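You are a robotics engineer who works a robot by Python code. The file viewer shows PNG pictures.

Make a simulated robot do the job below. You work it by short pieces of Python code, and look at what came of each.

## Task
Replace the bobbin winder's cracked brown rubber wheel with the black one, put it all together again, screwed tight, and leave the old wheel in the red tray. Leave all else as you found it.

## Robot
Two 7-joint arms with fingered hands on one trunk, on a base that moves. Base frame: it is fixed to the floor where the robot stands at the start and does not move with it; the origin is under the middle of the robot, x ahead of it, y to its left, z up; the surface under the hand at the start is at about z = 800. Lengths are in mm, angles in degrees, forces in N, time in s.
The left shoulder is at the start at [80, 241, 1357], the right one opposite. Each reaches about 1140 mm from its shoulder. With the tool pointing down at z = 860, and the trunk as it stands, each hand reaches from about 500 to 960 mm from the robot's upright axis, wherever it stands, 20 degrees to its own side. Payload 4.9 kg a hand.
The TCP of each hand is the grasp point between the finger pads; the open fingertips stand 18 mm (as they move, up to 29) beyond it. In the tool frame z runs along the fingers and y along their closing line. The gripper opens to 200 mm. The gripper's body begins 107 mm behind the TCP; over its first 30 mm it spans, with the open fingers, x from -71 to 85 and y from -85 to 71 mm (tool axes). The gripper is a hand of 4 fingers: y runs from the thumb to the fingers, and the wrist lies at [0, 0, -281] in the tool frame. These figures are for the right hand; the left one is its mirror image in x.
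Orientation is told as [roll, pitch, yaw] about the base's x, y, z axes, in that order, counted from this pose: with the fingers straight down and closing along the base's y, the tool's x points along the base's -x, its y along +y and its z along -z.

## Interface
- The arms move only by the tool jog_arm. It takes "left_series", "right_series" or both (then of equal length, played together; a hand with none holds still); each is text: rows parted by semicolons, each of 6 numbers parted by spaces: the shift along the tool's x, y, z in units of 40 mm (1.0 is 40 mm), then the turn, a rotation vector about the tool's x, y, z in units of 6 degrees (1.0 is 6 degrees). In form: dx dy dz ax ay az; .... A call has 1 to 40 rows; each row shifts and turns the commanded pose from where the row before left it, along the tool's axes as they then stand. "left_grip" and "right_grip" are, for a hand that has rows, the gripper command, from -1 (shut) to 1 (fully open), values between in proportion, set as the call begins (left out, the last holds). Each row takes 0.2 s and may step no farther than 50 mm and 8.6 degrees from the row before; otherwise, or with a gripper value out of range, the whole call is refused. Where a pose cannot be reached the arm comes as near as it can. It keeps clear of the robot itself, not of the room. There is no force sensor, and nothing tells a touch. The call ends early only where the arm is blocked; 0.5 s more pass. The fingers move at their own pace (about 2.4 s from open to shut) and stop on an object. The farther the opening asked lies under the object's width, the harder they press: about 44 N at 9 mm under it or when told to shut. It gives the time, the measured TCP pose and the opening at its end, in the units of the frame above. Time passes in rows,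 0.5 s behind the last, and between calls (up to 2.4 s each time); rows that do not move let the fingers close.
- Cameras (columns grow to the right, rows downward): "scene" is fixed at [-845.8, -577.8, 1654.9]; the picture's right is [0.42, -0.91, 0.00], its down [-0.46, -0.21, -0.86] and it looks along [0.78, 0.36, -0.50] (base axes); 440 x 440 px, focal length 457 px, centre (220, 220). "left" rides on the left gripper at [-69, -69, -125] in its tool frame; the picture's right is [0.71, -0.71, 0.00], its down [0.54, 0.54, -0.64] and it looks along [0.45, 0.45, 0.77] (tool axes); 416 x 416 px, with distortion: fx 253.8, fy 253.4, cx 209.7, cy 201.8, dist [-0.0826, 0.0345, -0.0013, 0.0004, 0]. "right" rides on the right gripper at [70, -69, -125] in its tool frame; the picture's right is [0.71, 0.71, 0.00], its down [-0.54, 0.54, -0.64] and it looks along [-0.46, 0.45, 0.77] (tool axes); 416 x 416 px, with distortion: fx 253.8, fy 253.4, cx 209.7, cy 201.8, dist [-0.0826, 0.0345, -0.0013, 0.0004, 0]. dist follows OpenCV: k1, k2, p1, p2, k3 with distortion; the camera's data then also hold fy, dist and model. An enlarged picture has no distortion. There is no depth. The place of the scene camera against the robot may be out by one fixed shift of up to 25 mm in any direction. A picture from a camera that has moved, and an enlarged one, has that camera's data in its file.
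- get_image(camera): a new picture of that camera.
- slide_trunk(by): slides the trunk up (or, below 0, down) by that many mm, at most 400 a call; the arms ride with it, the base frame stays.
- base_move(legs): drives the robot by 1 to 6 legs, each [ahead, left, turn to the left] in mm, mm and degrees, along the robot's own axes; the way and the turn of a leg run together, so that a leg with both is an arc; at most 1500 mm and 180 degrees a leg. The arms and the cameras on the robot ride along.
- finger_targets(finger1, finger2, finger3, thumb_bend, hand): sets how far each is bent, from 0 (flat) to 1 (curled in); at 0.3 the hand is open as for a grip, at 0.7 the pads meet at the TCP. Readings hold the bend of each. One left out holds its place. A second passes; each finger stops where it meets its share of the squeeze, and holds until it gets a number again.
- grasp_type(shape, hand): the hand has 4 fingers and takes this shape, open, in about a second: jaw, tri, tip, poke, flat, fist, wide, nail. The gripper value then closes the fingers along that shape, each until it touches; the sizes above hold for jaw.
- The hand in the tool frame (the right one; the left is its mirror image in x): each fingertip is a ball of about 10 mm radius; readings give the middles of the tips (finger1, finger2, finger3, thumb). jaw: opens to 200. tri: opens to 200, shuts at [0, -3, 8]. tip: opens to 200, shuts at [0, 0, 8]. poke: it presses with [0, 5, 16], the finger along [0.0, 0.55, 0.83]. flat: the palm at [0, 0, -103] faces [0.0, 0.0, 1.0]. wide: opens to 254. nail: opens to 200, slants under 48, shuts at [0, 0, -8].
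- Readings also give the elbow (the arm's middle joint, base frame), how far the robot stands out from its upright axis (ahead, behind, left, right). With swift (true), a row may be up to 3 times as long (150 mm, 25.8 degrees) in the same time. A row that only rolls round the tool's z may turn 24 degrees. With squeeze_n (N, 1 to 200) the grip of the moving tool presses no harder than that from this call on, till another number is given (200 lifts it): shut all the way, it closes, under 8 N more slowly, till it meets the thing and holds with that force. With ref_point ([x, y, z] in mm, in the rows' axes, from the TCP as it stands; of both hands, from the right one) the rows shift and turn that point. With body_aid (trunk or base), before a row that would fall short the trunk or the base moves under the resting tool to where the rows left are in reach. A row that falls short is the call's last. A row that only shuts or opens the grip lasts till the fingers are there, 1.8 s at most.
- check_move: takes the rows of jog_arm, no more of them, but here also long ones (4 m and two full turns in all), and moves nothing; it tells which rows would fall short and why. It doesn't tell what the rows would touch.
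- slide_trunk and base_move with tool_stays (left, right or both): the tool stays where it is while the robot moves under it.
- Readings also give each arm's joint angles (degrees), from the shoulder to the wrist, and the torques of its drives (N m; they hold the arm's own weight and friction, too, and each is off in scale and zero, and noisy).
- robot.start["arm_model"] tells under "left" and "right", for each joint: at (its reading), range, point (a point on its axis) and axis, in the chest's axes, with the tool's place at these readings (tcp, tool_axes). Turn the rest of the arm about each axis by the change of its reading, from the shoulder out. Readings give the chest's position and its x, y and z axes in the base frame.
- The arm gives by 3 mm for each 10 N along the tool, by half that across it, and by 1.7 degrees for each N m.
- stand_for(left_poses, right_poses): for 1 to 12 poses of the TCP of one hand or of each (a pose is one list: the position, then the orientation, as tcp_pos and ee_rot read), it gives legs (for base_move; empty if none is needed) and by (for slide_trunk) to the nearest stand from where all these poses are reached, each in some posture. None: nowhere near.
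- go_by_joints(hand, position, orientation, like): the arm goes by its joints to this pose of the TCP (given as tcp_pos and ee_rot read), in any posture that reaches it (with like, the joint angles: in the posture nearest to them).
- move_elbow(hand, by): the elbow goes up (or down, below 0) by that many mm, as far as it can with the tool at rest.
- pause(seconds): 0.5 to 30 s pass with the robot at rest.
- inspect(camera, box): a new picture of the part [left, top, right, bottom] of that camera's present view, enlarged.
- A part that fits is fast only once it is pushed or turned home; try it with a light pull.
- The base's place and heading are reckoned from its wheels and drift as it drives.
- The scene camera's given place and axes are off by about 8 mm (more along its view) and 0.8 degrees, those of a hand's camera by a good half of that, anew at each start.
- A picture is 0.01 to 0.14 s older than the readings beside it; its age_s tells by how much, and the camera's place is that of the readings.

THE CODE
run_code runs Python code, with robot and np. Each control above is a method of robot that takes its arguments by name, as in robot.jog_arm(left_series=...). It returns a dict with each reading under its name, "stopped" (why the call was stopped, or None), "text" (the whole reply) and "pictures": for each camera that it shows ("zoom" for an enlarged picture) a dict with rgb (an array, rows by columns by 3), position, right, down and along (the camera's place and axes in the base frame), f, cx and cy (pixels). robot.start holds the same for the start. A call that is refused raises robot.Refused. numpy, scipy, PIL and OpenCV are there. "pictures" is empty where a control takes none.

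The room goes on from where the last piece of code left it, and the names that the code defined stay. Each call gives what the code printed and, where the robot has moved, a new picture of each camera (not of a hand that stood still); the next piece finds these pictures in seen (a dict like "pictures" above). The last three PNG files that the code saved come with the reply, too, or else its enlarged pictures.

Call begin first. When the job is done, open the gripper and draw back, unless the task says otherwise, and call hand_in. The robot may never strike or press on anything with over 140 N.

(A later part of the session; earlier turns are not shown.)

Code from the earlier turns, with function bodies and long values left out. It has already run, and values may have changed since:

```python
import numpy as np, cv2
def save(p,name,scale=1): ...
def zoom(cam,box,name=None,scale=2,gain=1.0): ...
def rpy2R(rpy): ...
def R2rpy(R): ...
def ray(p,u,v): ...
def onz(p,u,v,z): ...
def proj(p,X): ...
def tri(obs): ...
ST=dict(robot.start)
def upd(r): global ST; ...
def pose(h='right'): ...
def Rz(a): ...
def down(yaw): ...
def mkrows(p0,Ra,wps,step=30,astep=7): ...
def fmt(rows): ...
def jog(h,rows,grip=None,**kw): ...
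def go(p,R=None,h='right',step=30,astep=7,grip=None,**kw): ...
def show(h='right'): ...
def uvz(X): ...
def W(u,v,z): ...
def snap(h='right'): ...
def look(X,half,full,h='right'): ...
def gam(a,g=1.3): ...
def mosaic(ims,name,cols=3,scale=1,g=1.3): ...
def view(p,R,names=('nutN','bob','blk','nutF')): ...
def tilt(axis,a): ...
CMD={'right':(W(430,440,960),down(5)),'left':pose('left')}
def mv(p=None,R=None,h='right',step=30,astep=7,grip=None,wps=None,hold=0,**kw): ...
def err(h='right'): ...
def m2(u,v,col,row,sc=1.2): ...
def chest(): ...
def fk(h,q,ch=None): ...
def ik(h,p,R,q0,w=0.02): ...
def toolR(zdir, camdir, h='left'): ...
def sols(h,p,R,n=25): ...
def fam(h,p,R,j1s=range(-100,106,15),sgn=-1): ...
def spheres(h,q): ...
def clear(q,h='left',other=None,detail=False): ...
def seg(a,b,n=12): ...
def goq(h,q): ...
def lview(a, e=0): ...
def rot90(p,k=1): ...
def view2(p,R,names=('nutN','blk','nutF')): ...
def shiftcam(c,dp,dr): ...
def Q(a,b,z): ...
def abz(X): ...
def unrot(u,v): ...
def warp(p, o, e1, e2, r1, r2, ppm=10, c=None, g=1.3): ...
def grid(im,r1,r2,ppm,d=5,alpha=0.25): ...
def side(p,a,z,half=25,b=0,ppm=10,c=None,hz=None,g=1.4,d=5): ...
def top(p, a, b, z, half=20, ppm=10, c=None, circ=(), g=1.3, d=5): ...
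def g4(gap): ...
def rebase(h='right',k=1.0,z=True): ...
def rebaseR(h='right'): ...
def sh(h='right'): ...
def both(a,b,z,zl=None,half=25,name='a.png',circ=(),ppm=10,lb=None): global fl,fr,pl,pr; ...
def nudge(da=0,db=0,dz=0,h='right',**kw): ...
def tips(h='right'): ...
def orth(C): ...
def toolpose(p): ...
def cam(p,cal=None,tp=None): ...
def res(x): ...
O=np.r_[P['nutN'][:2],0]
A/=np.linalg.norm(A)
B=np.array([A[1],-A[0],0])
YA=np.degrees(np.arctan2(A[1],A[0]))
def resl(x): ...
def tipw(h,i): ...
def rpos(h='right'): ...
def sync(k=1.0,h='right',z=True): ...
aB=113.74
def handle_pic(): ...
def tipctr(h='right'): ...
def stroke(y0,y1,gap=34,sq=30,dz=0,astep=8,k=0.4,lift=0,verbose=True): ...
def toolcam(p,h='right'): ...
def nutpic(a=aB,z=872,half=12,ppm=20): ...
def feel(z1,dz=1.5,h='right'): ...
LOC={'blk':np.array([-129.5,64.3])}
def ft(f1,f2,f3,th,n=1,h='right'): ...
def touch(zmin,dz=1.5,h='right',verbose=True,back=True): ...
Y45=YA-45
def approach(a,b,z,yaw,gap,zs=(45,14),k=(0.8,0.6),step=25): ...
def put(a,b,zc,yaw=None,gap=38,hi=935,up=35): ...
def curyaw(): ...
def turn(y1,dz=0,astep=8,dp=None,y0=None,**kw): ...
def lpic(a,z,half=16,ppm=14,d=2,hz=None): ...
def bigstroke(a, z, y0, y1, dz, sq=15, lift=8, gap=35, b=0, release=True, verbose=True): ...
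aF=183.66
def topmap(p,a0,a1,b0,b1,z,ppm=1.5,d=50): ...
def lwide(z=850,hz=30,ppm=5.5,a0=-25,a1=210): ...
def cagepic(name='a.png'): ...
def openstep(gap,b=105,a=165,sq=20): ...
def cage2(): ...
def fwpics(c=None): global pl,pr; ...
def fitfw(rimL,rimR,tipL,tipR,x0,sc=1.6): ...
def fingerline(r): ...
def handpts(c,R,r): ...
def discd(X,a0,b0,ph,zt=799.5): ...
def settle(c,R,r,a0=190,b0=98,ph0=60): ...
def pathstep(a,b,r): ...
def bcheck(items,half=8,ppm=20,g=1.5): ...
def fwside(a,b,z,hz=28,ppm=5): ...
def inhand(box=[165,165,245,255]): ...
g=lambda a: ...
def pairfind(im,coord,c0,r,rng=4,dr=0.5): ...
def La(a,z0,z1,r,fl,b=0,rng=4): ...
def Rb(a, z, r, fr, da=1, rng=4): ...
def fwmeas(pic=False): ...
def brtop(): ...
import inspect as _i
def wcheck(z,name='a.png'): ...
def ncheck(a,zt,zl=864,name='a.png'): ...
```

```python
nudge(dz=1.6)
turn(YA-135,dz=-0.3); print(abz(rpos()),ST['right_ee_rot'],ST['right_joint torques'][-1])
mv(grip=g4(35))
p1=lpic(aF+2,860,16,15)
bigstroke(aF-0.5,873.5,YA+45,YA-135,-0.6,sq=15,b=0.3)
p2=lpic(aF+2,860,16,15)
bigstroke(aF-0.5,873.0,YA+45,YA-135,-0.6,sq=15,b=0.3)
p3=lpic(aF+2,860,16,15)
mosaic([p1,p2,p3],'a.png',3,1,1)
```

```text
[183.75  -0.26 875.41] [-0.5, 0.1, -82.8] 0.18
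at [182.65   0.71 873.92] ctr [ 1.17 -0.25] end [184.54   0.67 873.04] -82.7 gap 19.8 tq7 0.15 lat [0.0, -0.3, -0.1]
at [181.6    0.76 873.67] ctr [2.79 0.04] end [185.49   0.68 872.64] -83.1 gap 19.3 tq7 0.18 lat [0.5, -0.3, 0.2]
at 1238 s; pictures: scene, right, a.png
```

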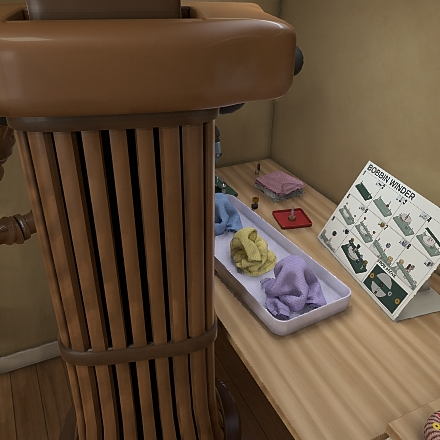

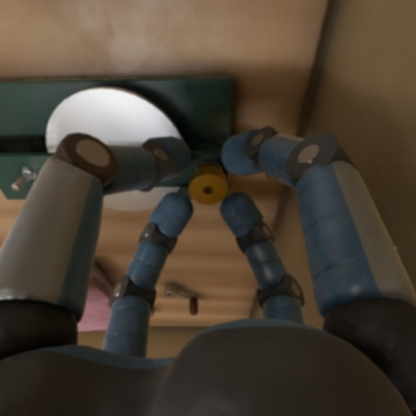

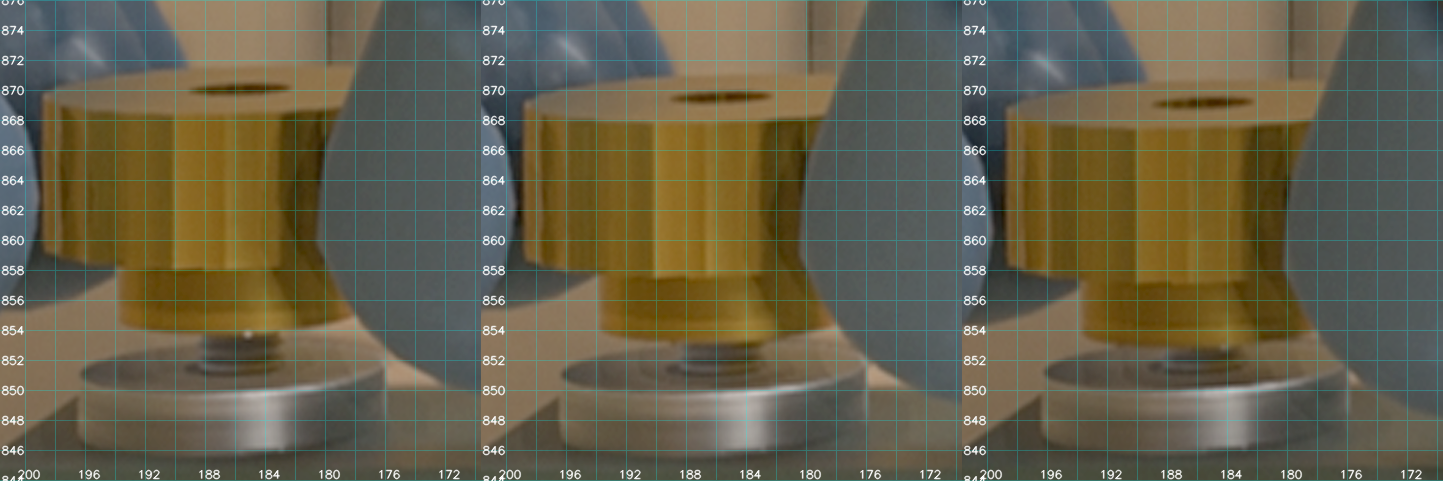

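```python
ims=[]
for i in range(5):
    bigstroke(aF+0.3,872.5-0.5*i,YA+45,YA-135,-0.6,sq=15,b=0.3)
    ims.append(lpic(aF+2,860,16,10))
mosaic(ims,'a.png',5,1,1)
```

```text
at [184.34  -0.21 873.84] ctr [0.63 0.57] end [184.44   1.81 872.08] -82.9 gap 19.8 tq7 0.24 lat [0.4, -1.1, 0.3]
at [185.3    0.19 874.43] ctr [-0.25  1.17] end [184.1    1.49 873.49] -82.9 gap 20.9 tq7 0.23 lat [0.9, 0.6, -0.9]
at [184.74  -0.27 871.07] ctr [0.24 0.81] end [184.85   1.95 872.21] -82.9 gap 18.6 tq7 0.16 lat [-0.1, -0.1, 0.1]
at [183.18  -1.84 871.2 ] ctr [0.45 1.88] end [185.16   1.33 870.88] -82.8 gap 21.4 tq7 0.22 lat [-0.3, 0.6, -1.1]
at [184.31  -0.48 871.72] ctr [0.7  0.71] end [184.17  -0.22 870.45] -82.8 gap 18.7 tq7 0.13 lat [2.5, 0.9, -1.1]
at 1295 s; pictures: scene, a.png
```

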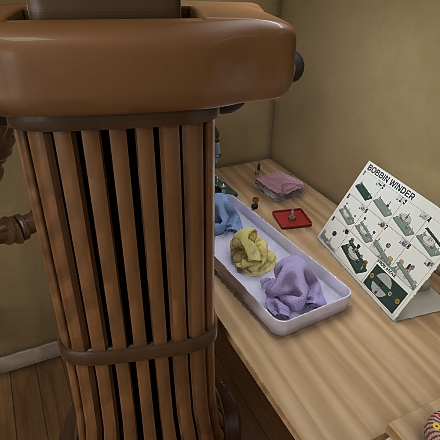

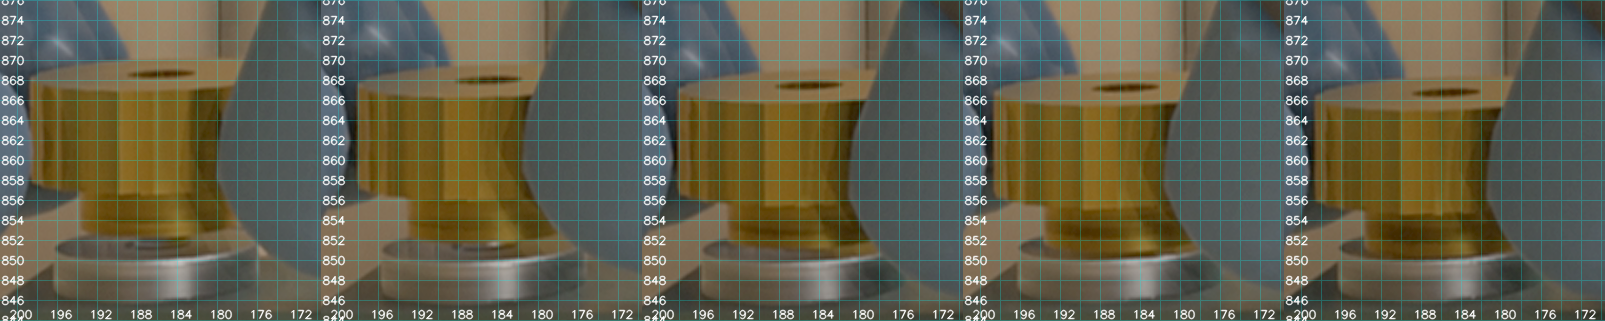

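```python
def lat():
    f=ST['right_fingertips']; return np.array([f[0][1],-f[1][0],-f[2][1],f[3][0]])
def feel(a,z,y0,y1,sq,n=9,dz=-0.5,b=0.3,gap=35,lift=8,astep=7):
    p=CMD['right'][0].copy()
    mv(p+[0,0,lift]); turn(y0,astep=22); sync(0.5)
    mv(Q(a,b,z)); mv(grip=-1,squeeze_n=sq); c=tipctr(); print('at',abz(rpos()),'ctr',abz(O+c)[:2],'gap',ST['right_finger_gap'],'tq',ST['right_joint torques'][-1])
    for i in range(n):
        y=y0+(y1-y0)*(i+1)/n
        turn(y,dz=dz/n,dp=0.5*np.r_[c[:2],0]/n,astep=astep)
        print(round(y,1),ST['right_ee_rot'][2],'tq7',ST['right_joint torques'][-1],'lat',round(lat().mean(),2),'gap',ST['right_finger_gap'])
    mv(grip=g4(gap))
feel(aF+0.5,870.3,YA+45,YA-135,18)
p1=lpic(aF+2,860,16,15)
save(p1,'a.png')
```

```text
at [184.74   0.69 871.07] ctr [-0.96 -0.32] gap 15.1 tq 0.18
77.3 77.0 tq7 0.2 lat 0.03 gap 16.2
57.3 57.3 tq7 0.19 lat 0.03 gap 16.0
37.3 37.1 tq7 0.24 lat 0.05 gap 16.1
17.3 17.2 tq7 0.29 lat -0.4 gap 16.0
-2.7 -2.6 tq7 0.25 lat -0.4 gap 16.0
-22.7 -23.0 tq7 0.27 lat -0.32 gap 15.7
-42.7 -42.6 tq7 0.32 lat -0.68 gap 15.7
-62.7 -62.2 tq7 0.44 lat -0.68 gap 15.7
-82.7 -82.3 tq7 0.47 lat -0.57 gap 16.4
at 1311 s; pictures: scene, a.png
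```

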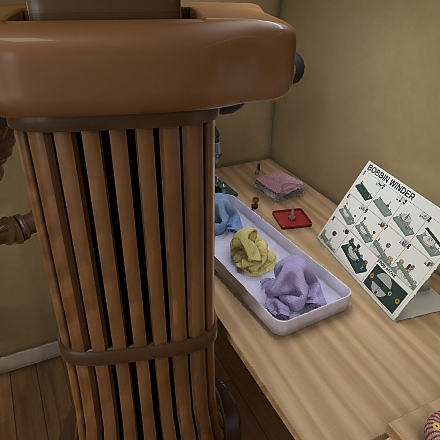

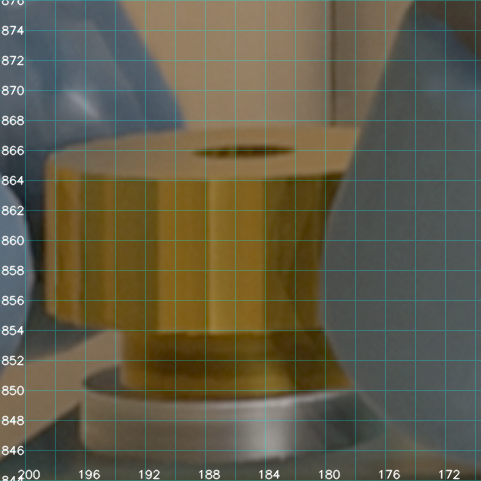

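```python
feel(aF+0.0,870.3,YA-45,YA-105,32,n=6,dz=-0.15,astep=5)
turn(Y45,astep=15)
fr=snap(); i2=top(look(Q(aF-50,0,849),60,fr),aF-50,0,849,60,4,d=10,g=1.5)
p1=lpic(aF+2,860,16,15)
mosaic([i2,p1],'a.png',2,1,1)
```

```text
at [184.45  -0.1  871.31] ctr [-0.64  1.06] gap 18.0 tq 0.3
-2.7 -2.4 tq7 0.45 lat -2.5 gap 17.2
-12.7 -12.6 tq7 0.43 lat -3.05 gap 16.6
-22.7 -22.0 tq7 0.69 lat -2.17 gap 16.6
-32.7 -33.0 tq7 0.18 lat 6.82 gap 14.7
-42.7 -42.9 tq7 0.18 lat 2.55 gap 12.8
-52.7 -53.0 tq7 0.17 lat 2.7 gap 12.7
at 1323 s; pictures: scene, right, a.png
```

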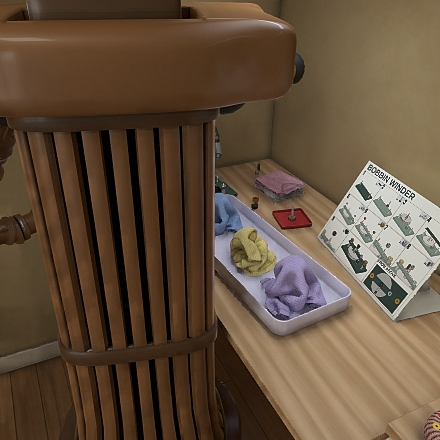

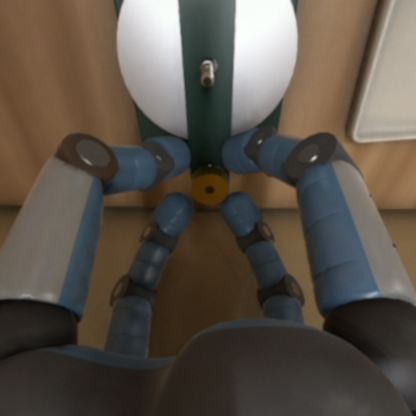

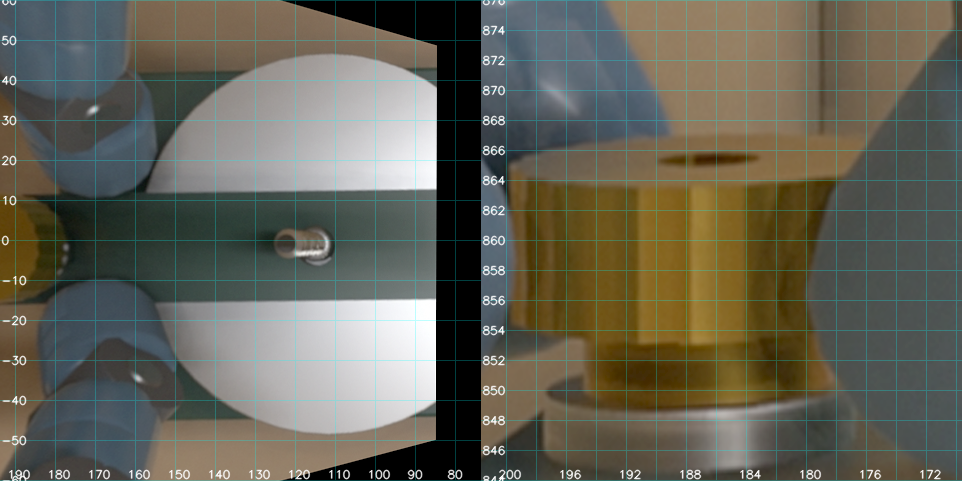

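```python
nudge(dz=35,step=10); mv(Q(140,0,935),down(Y45),grip=g4(120),step=20); mv(grip=g4(120)); sync(0.8)
fr=snap(); print(abz(rpos()))
i1=top(look(Q(90,0,849),130,fr),90,0,848.2,120,4,d=10,g=1.5,circ=[(0,0,10),(51.7,0,5),(aB,0,5),(aF,0,10)])
save(i1,'b.png')
save(lwide(845,38,a0=-40,a1=225,ppm=5),'a.png')
```

```text
[140.88  -0.67 935.99]
at 1325 s; pictures: scene, right, b.png, a.png
```

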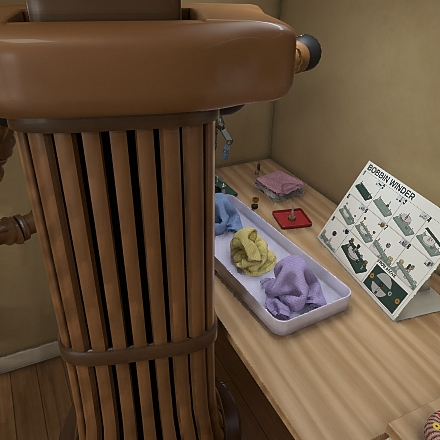

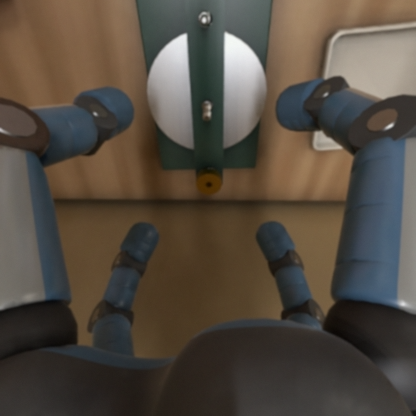

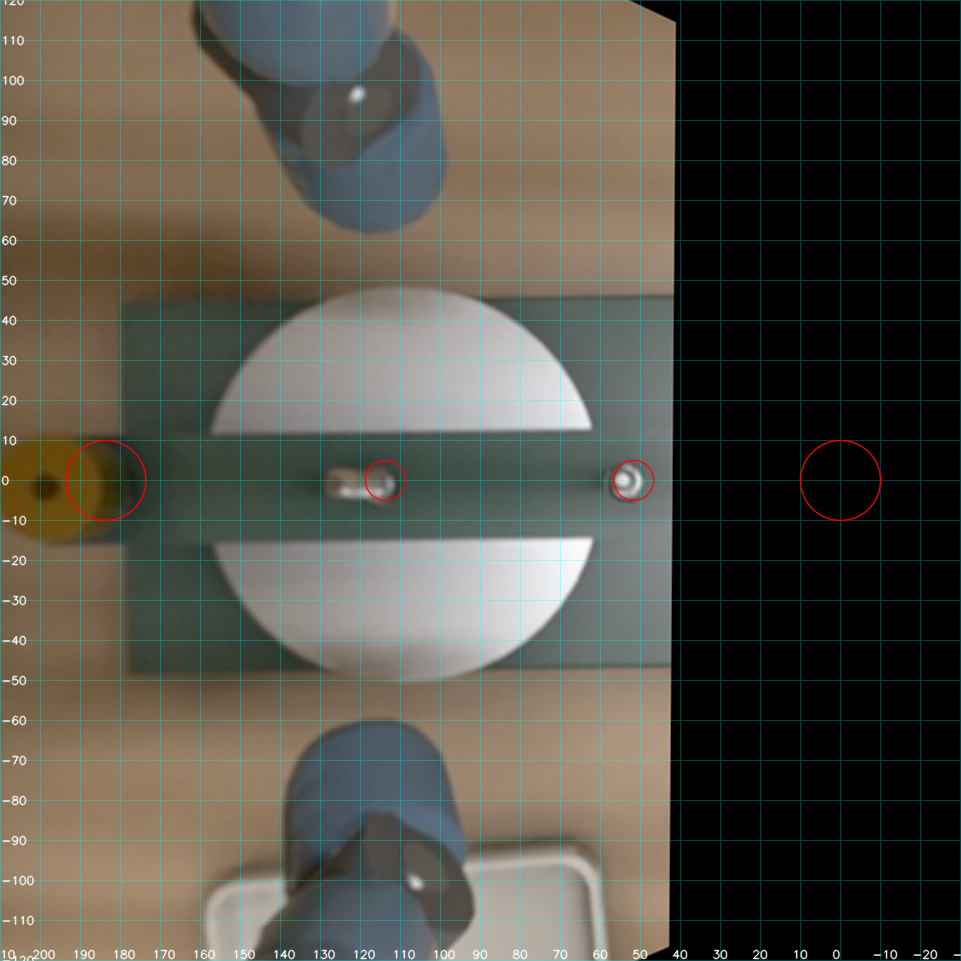

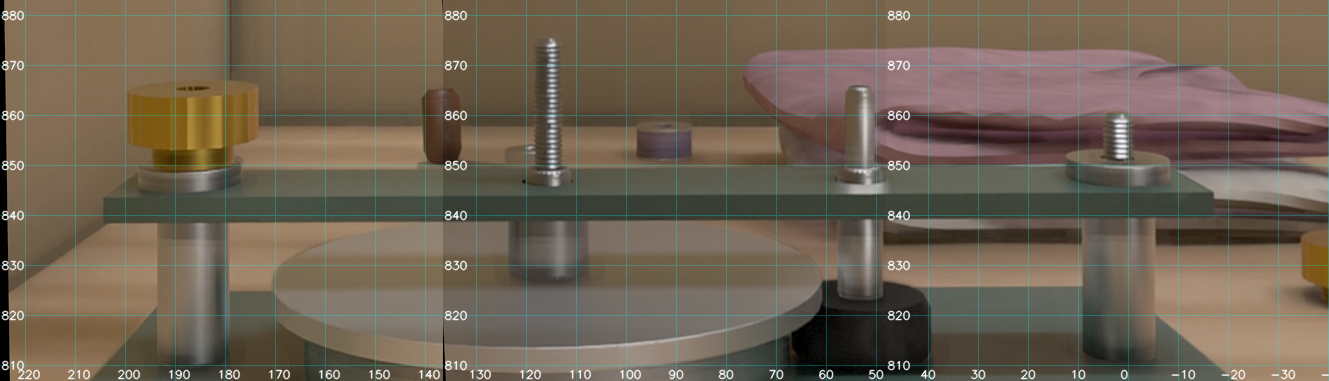

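```python
mv(grip=g4(35)); mv(Q(aF+0.6,-1.8,890),step=15); print(sync(0.8))
def feel(a,z,y0,y1,sq,n=9,dz=-0.5,b=0.3,gap=35,lift=8,astep=7,stop=None,pics=False):
    p=CMD['right'][0].copy()
    mv(p+[0,0,lift]); turn(y0,astep=22); sync(0.5)
    mv(Q(a,b,z)); mv(grip=-1,squeeze_n=sq); c=tipctr(); print('at',abz(rpos()),'ctr',abz(O+c)[:2],'gap',ST['right_finger_gap'],'tq',ST['right_joint torques'][-1],ST['right_fingertips'])
    out=[]
    for i in range(n):
        y=y0+(y1-y0)*(i+1)/n
        turn(y,dz=dz/n,dp=0.5*np.r_[c[:2],0]/n,astep=astep)
        print(round(y,1),ST['right_ee_rot'][2],'tq7',ST['right_joint torques'][-1],'lat',lat(),'gap',ST['right_finger_gap'],'z',[f[2] for f in ST['right_fingertips']])
        if pics:
            fr=snap(); out.append(look(Q(a,b,z-4),20,fr))
        if stop and ST['right_joint torques'][-1]>stop: break
    mv(grip=g4(gap)); return out
def knurl(a,b,z=866.5,half=15):
    fr=snap(); return top(look(Q(a,b,z),half*1.2,fr),a,b,z,half,16,d=5,g=1.8)
k0=knurl(aF+0.6,-1.8)
o=feel(aF+0.6,869.5,Y45,Y45-30,20,n=6,dz=-0.05,b=-1.8,lift=0,astep=5)
p1=lpic(aF+2,860,16,15)
nudge(dz=20,step=10); turn(Y45); k1=knurl(aF+0.6,-1.8)
mosaic([k0,k1,p1],'a.png',3,1,1)
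```

```text
[ 0.04 -0.27  1.84]
at [185.44  -2.22 869.96] ctr [-0.42 -0.  ] gap 17.3 tq 0.17 [[18.0, 0.2, 9.4], [0.8, 17.5, 8.3], [-17.4, -0.5, 7.9], [0.2, -18.1, 8.4]]
2.3 2.3 tq7 0.18 lat [-1.1 -0.6 -1.8  0.2] gap 17.3 z [8.8, 8.5, 7.8, 8.4]
-2.7 -2.5 tq7 0.43 lat [-1.7 -1.9 -1.8  0.2] gap 17.3 z [8.5, 8.0, 7.8, 8.4]
-7.7 -7.2 tq7 0.51 lat [-1.7 -3.3 -3.1  0.2] gap 17.3 z [8.5, 8.1, 7.7, 8.4]
-12.7 -11.9 tq7 0.6 lat [-2.5 -3.3 -3.1  0.2] gap 17.1 z [7.9, 8.1, 7.7, 8.4]
-17.7 -17.0 tq7 0.63 lat [-2.7 -3.3 -2.5  0.2] gap 17.6 z [8.5, 8.1, 8.0, 8.4]
-22.7 -22.0 tq7 0.67 lat [-1.1 -2.1 -2.7  0.2] gap 17.6 z [7.9, 8.5, 7.4, 8.4]
at 1339 s; pictures: scene, right, a.png
```

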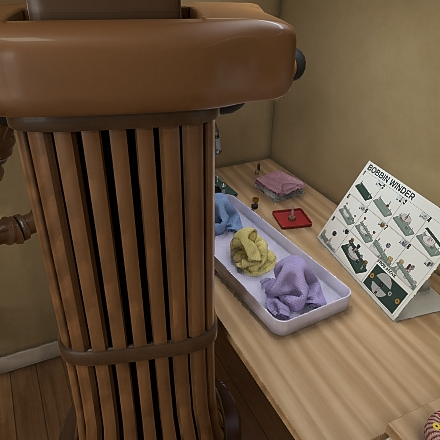

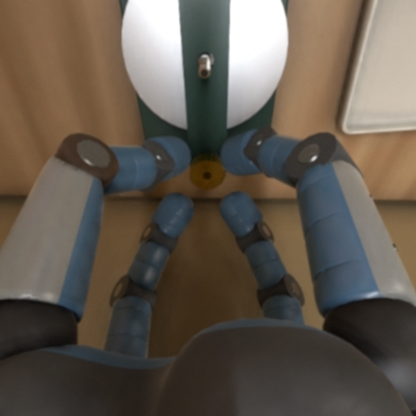

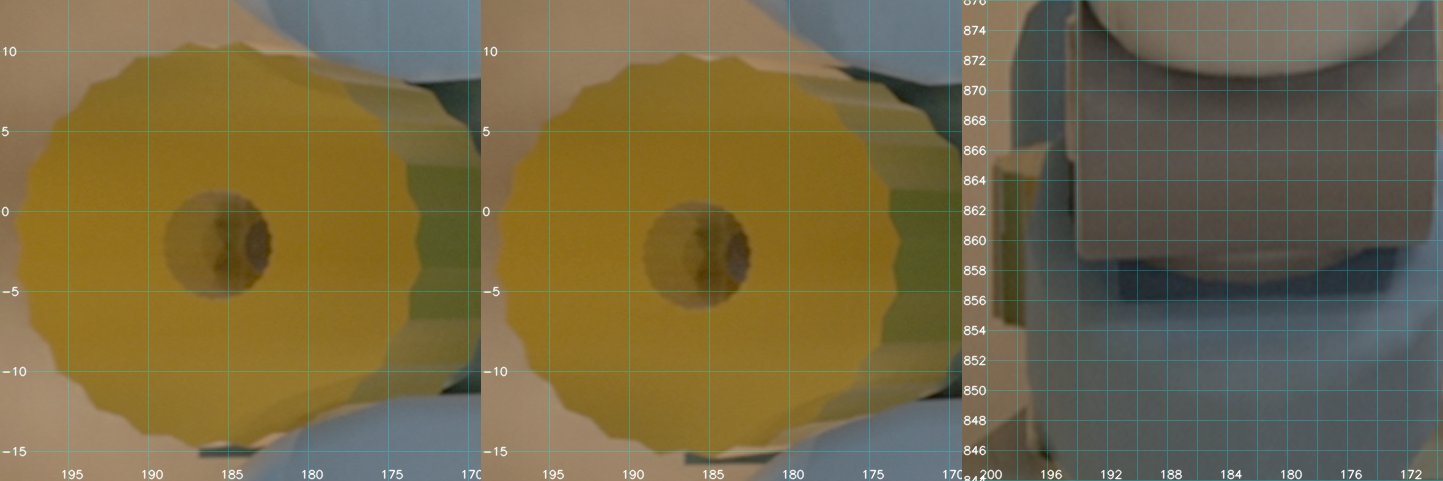

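```python
def kphase(a,b,z=866.3,R=12.3,N=24,h='right'):
    # phase of the knurl on the far rim, in degrees (counter-clockwise from above), modulo 360/N
    fr=snap(); p=look(Q(a,b,z),18,fr); return top(p,a,b,z,15,12,d=5,g=1.8)
ks=[]
mv(Q(aF+0.9,-2.2,869.3),step=8); sync(0.5); mv(Q(aF+0.9,-2.2,869.3)); 
ks.append(kphase(aF+1,-2.2))
mv(grip=-1,squeeze_n=27); print(abz(rpos()),abz(O+tipctr())[:2],ST['right_finger_gap'])
for i in range(7):
    y=Y45-4*(i+1); turn(y,astep=4)
    print(round(y,1),ST['right_ee_rot'][2],'tq7',ST['right_joint torques'][-1],'lat',lat(),'gap',ST['right_finger_gap'])
    ks.append(kphase(aF+1,-2.2))
    if ST['right_joint torques'][-1]>0.9: break
mv(grip=g4(35)); nudge(dz=20,step=10); turn(Y45); ks.append(kphase(aF+1,-2.2))
mosaic(ks,'a.png',5,1,1)
```

```text
[184.86  -1.91 868.4 ] [ 0.92 -0.07] 19.7
3.3 3.1 tq7 0.06 lat [-0.4  0.3  0.5 -0.5] gap 19.3
-0.7 -1.1 tq7 0.01 lat [-1.  -0.8 -0.9  0.6] gap 19.3
-4.7 -4.8 tq7 0.14 lat [-1.6 -1.6 -2.1  0.6] gap 18.9
-8.7 -8.9 tq7 0.24 lat [-1.6 -1.6 -2.1 -0.1] gap 18.9
-12.7 -12.6 tq7 0.34 lat [-1.  -1.6 -2.1 -0.1] gap 19.1
-16.7 -16.3 tq7 0.43 lat [-1.  -2.1 -2.1 -0.1] gap 19.0
-20.7 -20.0 tq7 0.53 lat [-0.9 -2.1 -2.1  0.7] gap 19.0
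at 1349 s; pictures: scene, a.png
```

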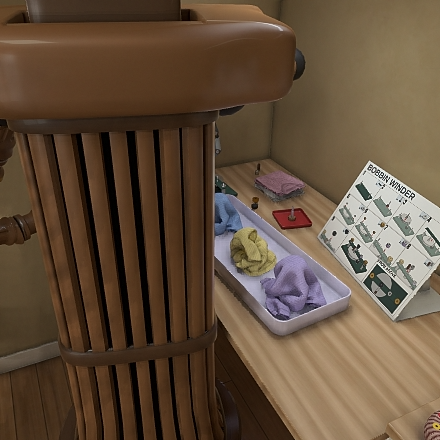

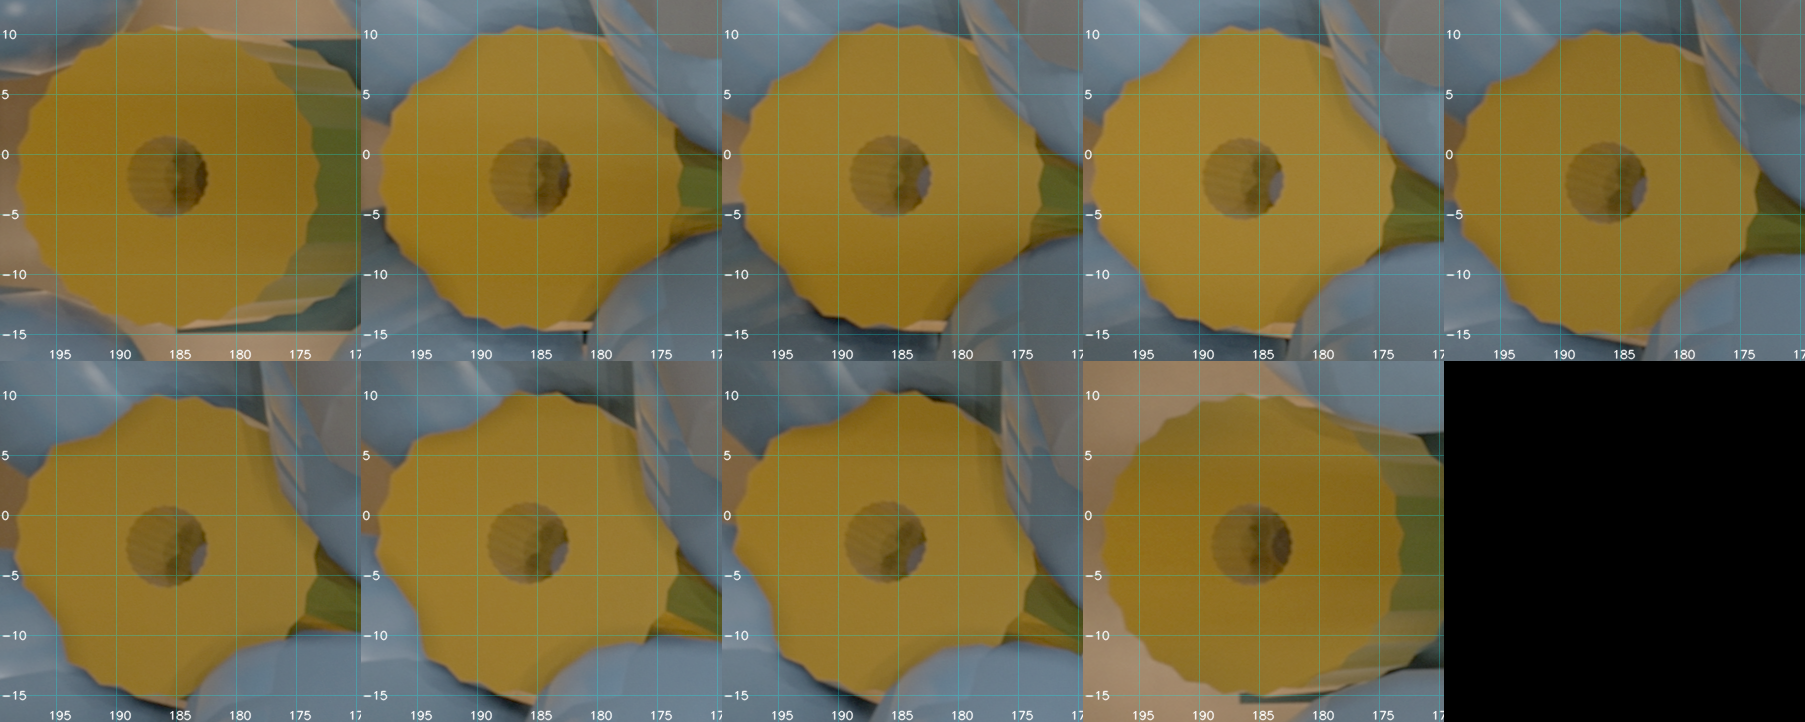

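```python
def tighten(a,b,z,y0,sq=40,n=9,dy=5,stop=0.95,pic=True,ztop=866.3,gap=35):
    ks=[]
    turn(y0+6,astep=15); turn(y0,astep=6); sync(0.5); mv(Q(a,b,z),step=8); sync(0.5); mv(Q(a,b,z))
    if pic: ks.append(kphase(a,b,ztop))
    mv(grip=-1,squeeze_n=sq); print(abz(rpos()),abz(O+tipctr())[:2],ST['right_finger_gap'],ST['right_joint torques'][-1])
    for i in range(n):
        y=y0-dy*(i+1); turn(y,astep=5)
        print(round(y,1),ST['right_ee_rot'][2],'tq7',ST['right_joint torques'][-1],'lat',lat(),'gap',ST['right_finger_gap'])
        if pic: ks.append(kphase(a,b,ztop))
        if ST['right_joint torques'][-1]>stop or lat().mean()>2.5: break
    mv(grip=g4(gap)); return ks
ks=tighten(aF+1.2,-2.2,868.3,Y45+15,sq=40,n=8)
nudge(dz=20,step=10); turn(Y45); ks.append(kphase(aF+1,-2.2))
mosaic(ks,'a.png',5,1,1)
```

```text
[185.75  -2.53 867.05] [-0.92 -0.41] 19.2 0.32
17.3 17.8 tq7 0.43 lat [-2.4 -2.9 -2.3  0.5] gap 19.5
12.3 12.7 tq7 0.56 lat [-3.1 -3.8 -2.4  0.5] gap 19.6
7.3 7.9 tq7 0.55 lat [-4.  -3.8 -4.   0.5] gap 19.6
2.3 3.0 tq7 0.73 lat [-4.7 -3.7 -3.9  0.5] gap 19.6
-2.7 -2.8 tq7 0.15 lat [ 6.3 21.2 10.   0.1] gap 17.5
at 1361 s; pictures: scene, a.png
```

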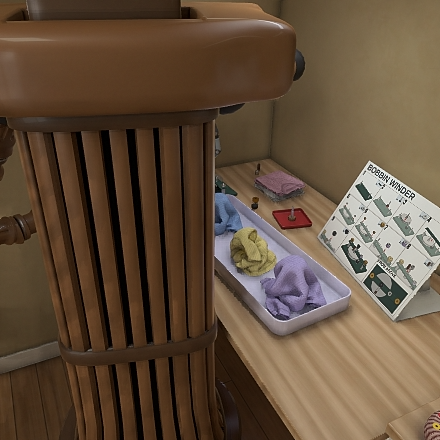

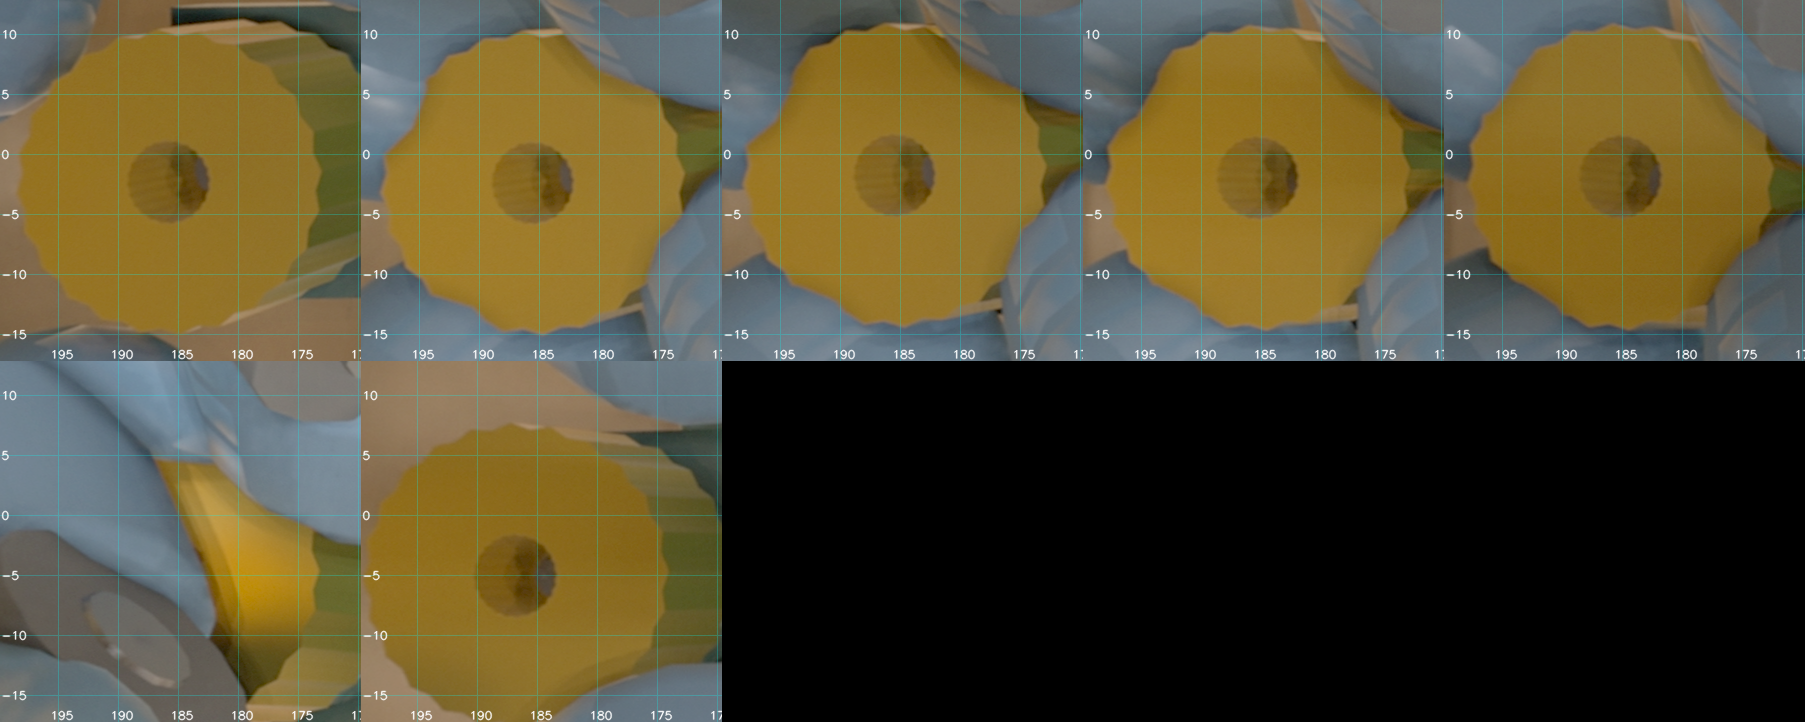

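```python
p1=lpic(aF+2,858,18,15)
ks=tighten(185.8,-4.9,868.5,Y45+15,sq=20,n=7,dy=5,stop=0.6)
nudge(dz=25,step=10); turn(Y45); p2=lpic(aF+2,858,18,15)
mosaic(ks,'a.png',4,1,1); mosaic([p1,p2],'b.png',2,1,1)
```

```text
[185.88  -4.9  867.91] [-0.45 -0.72] 18.9 0.19
17.3 17.6 tq7 0.3 lat [-0.6 -2.3 -2.3 -0.1] gap 18.9
12.3 12.5 tq7 0.43 lat [-1.3 -3.4 -2.3 -0.1] gap 18.9
7.3 7.6 tq7 0.49 lat [-2.8 -3.4 -2.9 -0.1] gap 19.5
2.3 2.9 tq7 0.53 lat [-3.4 -2.7 -2.7 -0.1] gap 19.0
-2.7 -2.4 tq7 0.52 lat [10.2 10.  13.9 -0.1] gap 18.5
at 1372 s; pictures: scene, right, a.png, b.png
```

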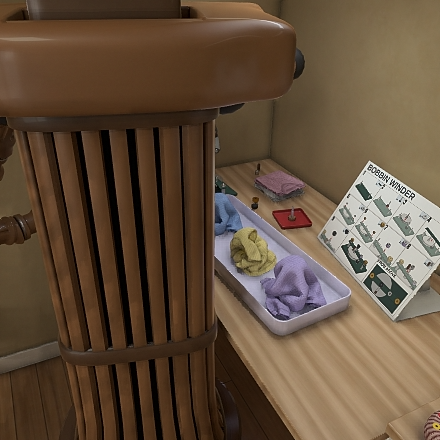

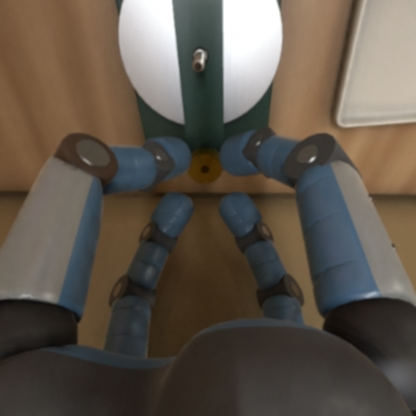

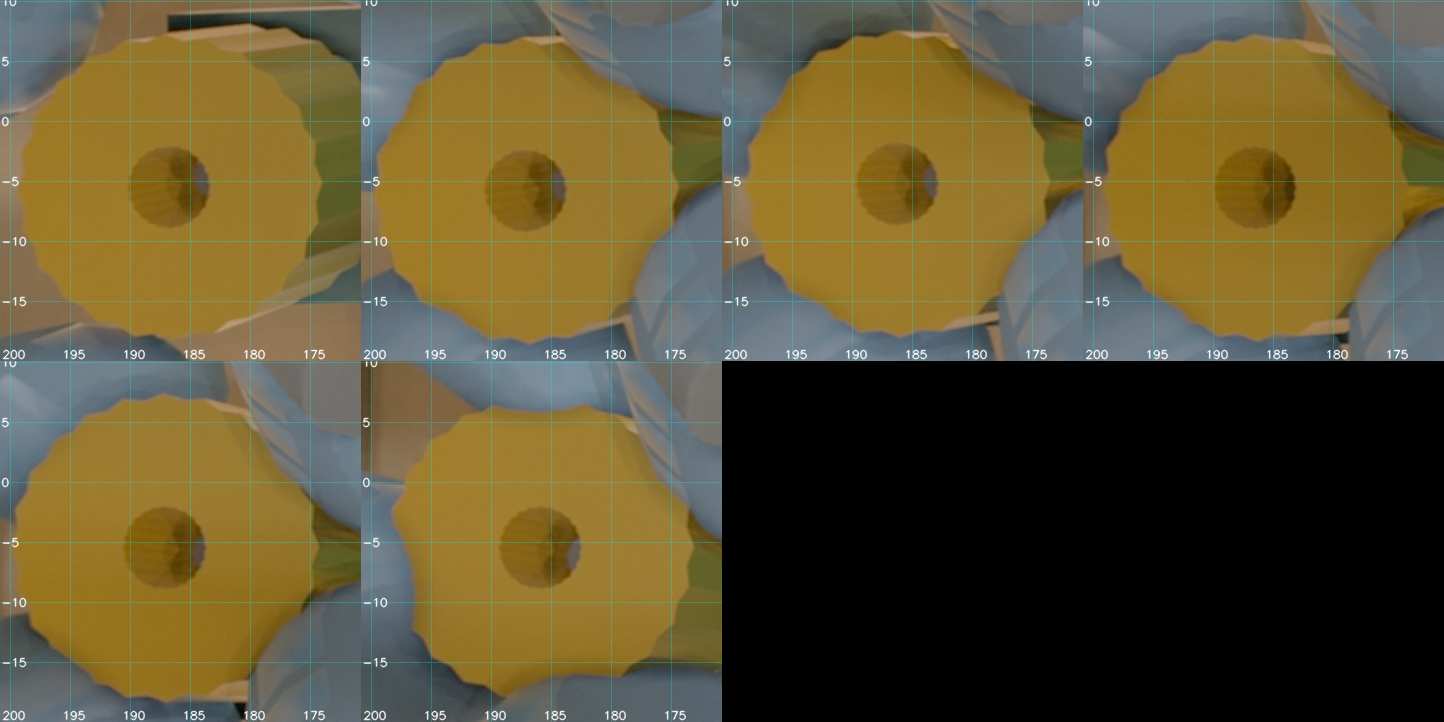

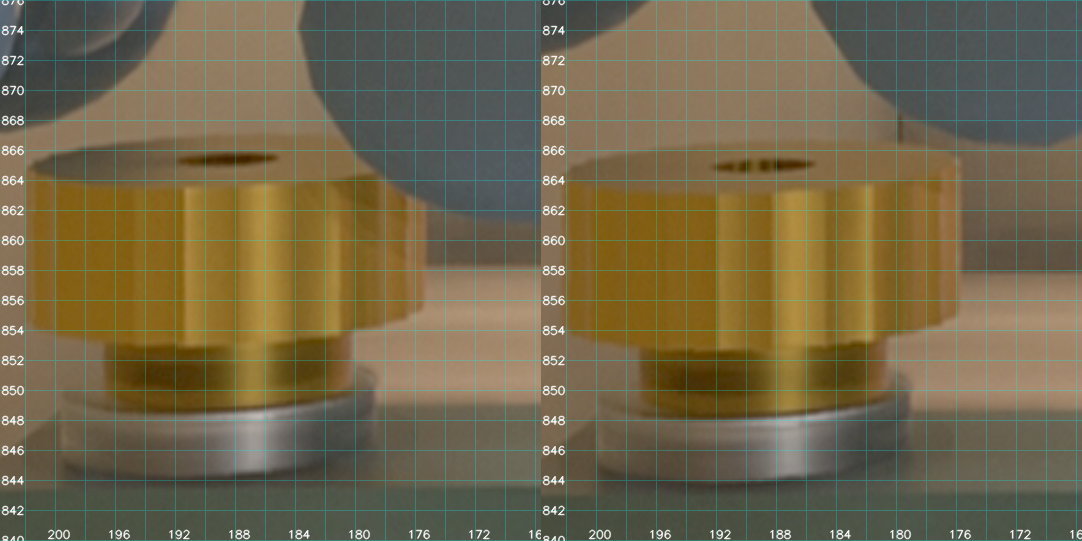

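```python
nudge(dz=20,step=12); mv(Q(125,-3,925),down(Y45),grip=g4(110),step=20); mv(grip=g4(110)); 
ims=[]
def tp(a,b,z,fr,half=9): return top(look(Q(a,b,z),half*1.3,fr),a,b,z,half,16,d=2,g=1.6)
fr=snap(); ims+=[tp(186,-5,866.3,fr),tp(115,-3,876.5,fr),tp(53,-1,866.5,fr)]
mv(Q(30,0,925),step=20); fr=snap(); ims+=[tp(115,-3,876.5,fr),tp(53,-1,866.5,fr),tp(1,0,861,fr)]
mosaic(ims,'a.png',3,1,1)
```

```text
at 1376 s; pictures: scene, right, a.png
```

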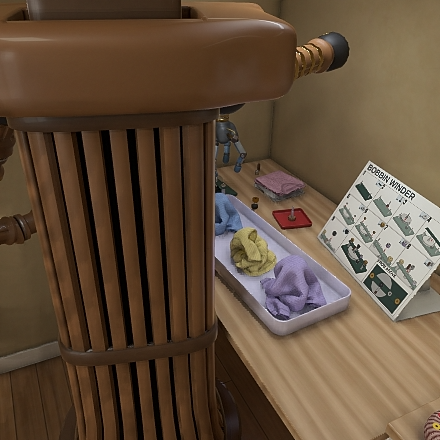

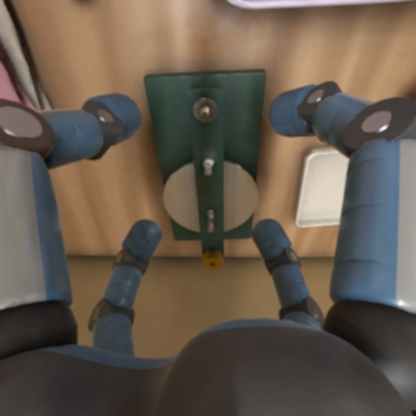

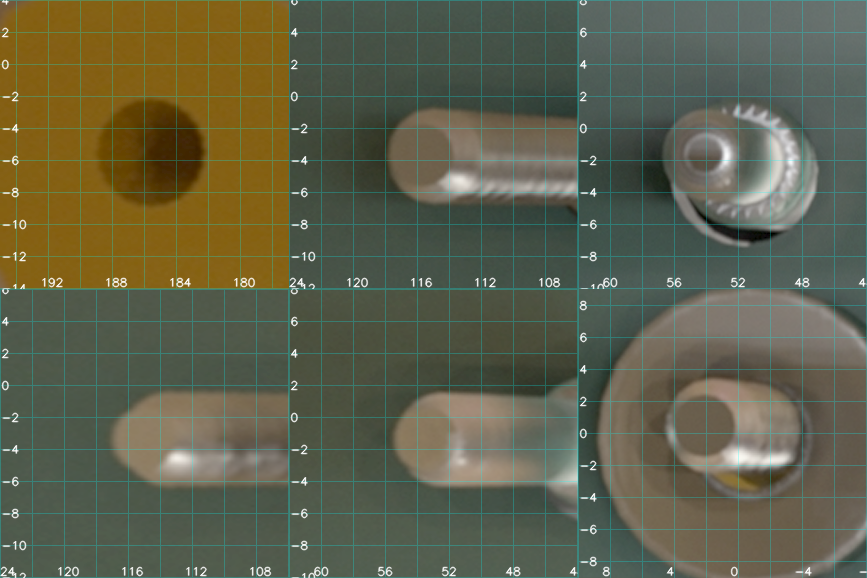

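```python
LOC['n1']=np.array([-85.3,94.6])
O0,A0,B0,YA0=O.copy(),A.copy(),B.copy(),YA
LOCW={k:Q(v[0],v[1],0) for k,v in LOC.items()}
def reframe(a0,b0,deg):
    global O,A,B,YA,Y45,LOC
    O=Q(a0,b0,0); t=np.radians(deg); A,B=A*np.cos(t)-B*np.sin(t),B*np.cos(t)+A*np.sin(t); YA+=deg; Y45=YA-45
    LOC={k:abz(v)[:2] for k,v in LOCW.items()}
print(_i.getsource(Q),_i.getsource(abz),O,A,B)
reframe(1.9,0.5,1.87); print(O,A,B,LOC)
mv(Q(*LOC['n1'],925),down(Y45),grip=g4(38),step=25); mv(Q(*LOC['n1'],880),grip=g4(38),step=20); print(sync(0.8))
fr=snap(); a,b=LOC['n1']
save(top(look(Q(a,b,815.8),25,fr),a,b,815.8,22,10,circ=[(a,b,12.5),(a,b,3)]),'a.png')
```

```text
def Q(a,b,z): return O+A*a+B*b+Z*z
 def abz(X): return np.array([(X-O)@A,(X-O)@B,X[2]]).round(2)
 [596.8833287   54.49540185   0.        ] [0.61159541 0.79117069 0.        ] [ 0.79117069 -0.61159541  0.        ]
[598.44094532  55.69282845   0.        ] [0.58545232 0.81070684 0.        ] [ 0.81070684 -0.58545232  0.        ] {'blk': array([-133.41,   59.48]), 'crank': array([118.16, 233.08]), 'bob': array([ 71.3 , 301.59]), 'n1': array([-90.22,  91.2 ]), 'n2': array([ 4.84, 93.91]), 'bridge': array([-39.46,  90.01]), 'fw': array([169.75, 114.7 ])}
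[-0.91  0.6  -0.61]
at 1379 s; pictures: scene, right, a.png
```

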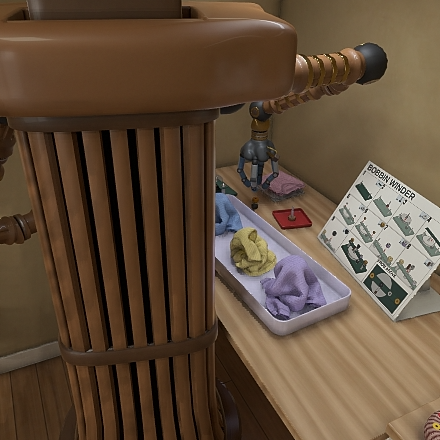

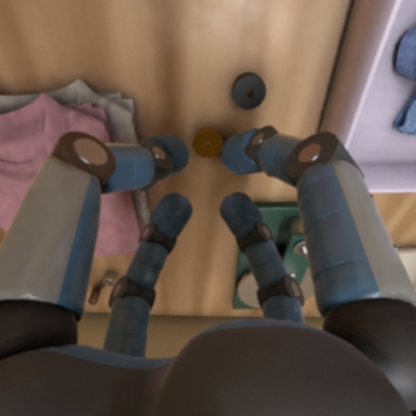

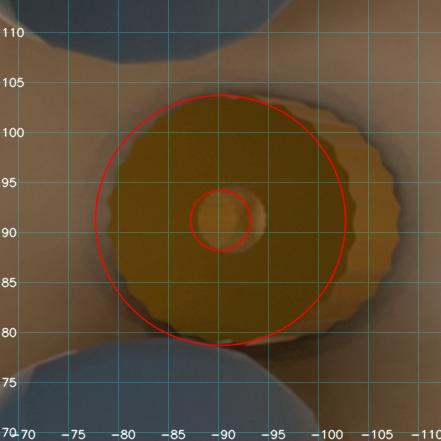

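```python
approach(-91.0,91.2,819.4,Y45-15,34)
mv(grip=-1,squeeze_n=18); print(ST['right_fingertips'],ST['right_finger_gap'],abz(rpos()))
nudge(dz=24,step=8); print(ST['right_finger_gap'])
mv(Q(-91,91,910),step=20); mv(Q(0,0,910),down(Y45),step=22); print(sync(0.8)); mv(Q(0,0,892),step=12); print(sync(0.6)); mv(Q(0,0,885),step=6)
def ncheck(a,zt,zl=864,name='a.png',al=None):
    fr=snap(); print(abz(rpos()),abz(CMD['right'][0]))
    i1=top(look(Q(a-6,0,zt),24,fr),a-6,0,zt,20,12,d=2,g=1.6)
    i2=top(look(Q(a-30,0,849),60,fr),a-30,0,848.2,60,4,d=10,g=1.5)
    i3=lpic(a+2 if al is None else al,zl,16,15)
    mosaic([i1,i2,i3],name,3,1,1)
ncheck(0,rpos()[2]-5.3)
```

```text
approach [ 0.75 -1.71  0.24] [-0.77 -0.48 -0.1 ] [ 0.73 -1.09  0.08]
[[17.6, 0.1, 7.1], [-1.0, 18.2, 7.7], [-19.2, -0.9, 8.1], [-0.2, -20.4, 7.0]] 21.5 [-90.4   90.11 819.29]
21.4
[1.2  1.3  0.03]
[-0.46 -0.39 -1.71]
[  1.02  -0.52 883.44] [  0.   0. 885.]
at 1388 s; pictures: scene, right, a.png
```

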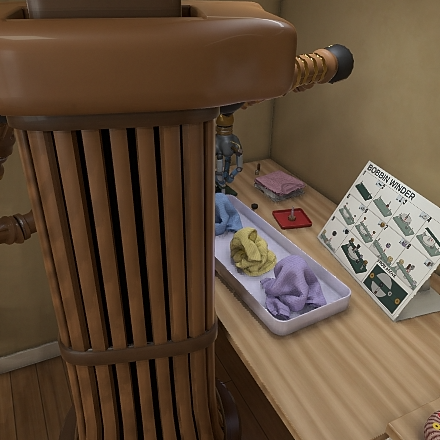

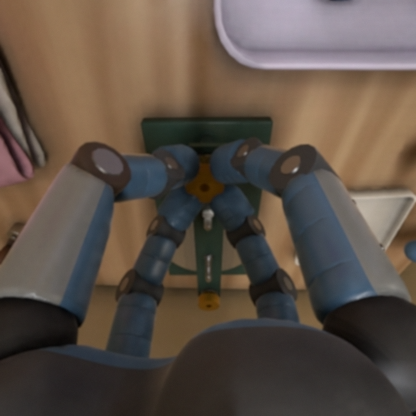

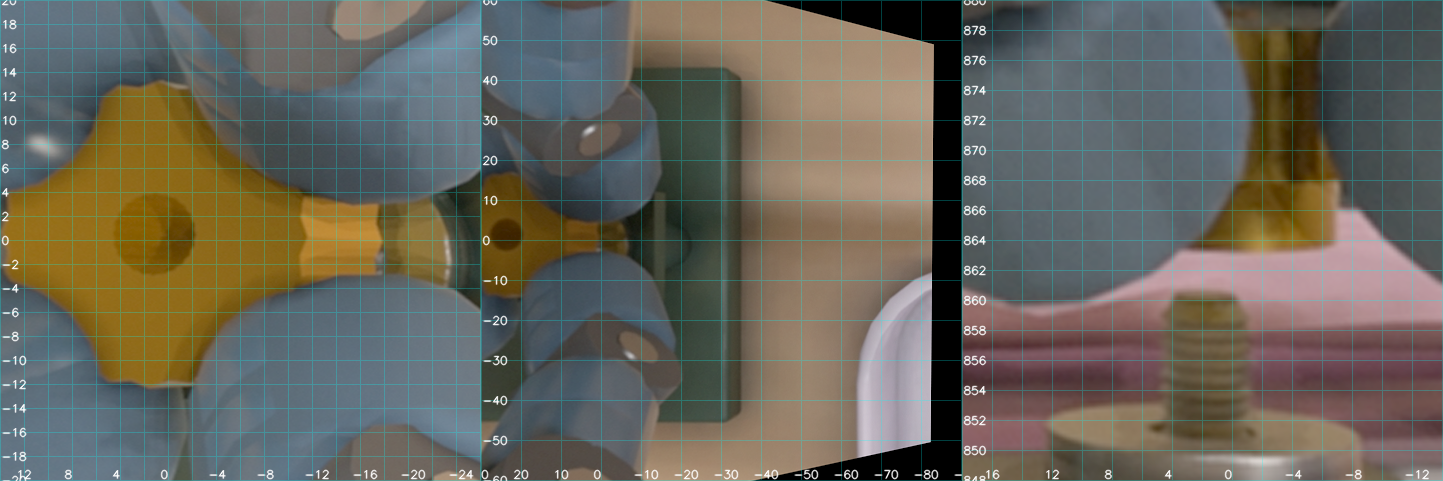

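```python
nudge(0.2,-1.0,-1.0)
fr=snap(); zt=rpos()[2]-4.3; print(abz(rpos()))
i1=top(look(Q(-6,0,zt),24,fr),-6,0,zt,20,12,d=2,g=1.6)
i2=top(look(Q(-10,0,849),30,fr),-10,0,848.2,20,12,d=2,g=1.8)
i3=top(look(Q(55,0,849),30,fr),55,0,848.2,20,12,d=2,g=1.8)
mosaic([i1,i2,i3,lpic(2,864,16,15)],'a.png',4,1,1)
```

```text
[  0.02  -1.29 882.42]
at 1389 s; pictures: scene, a.png
```

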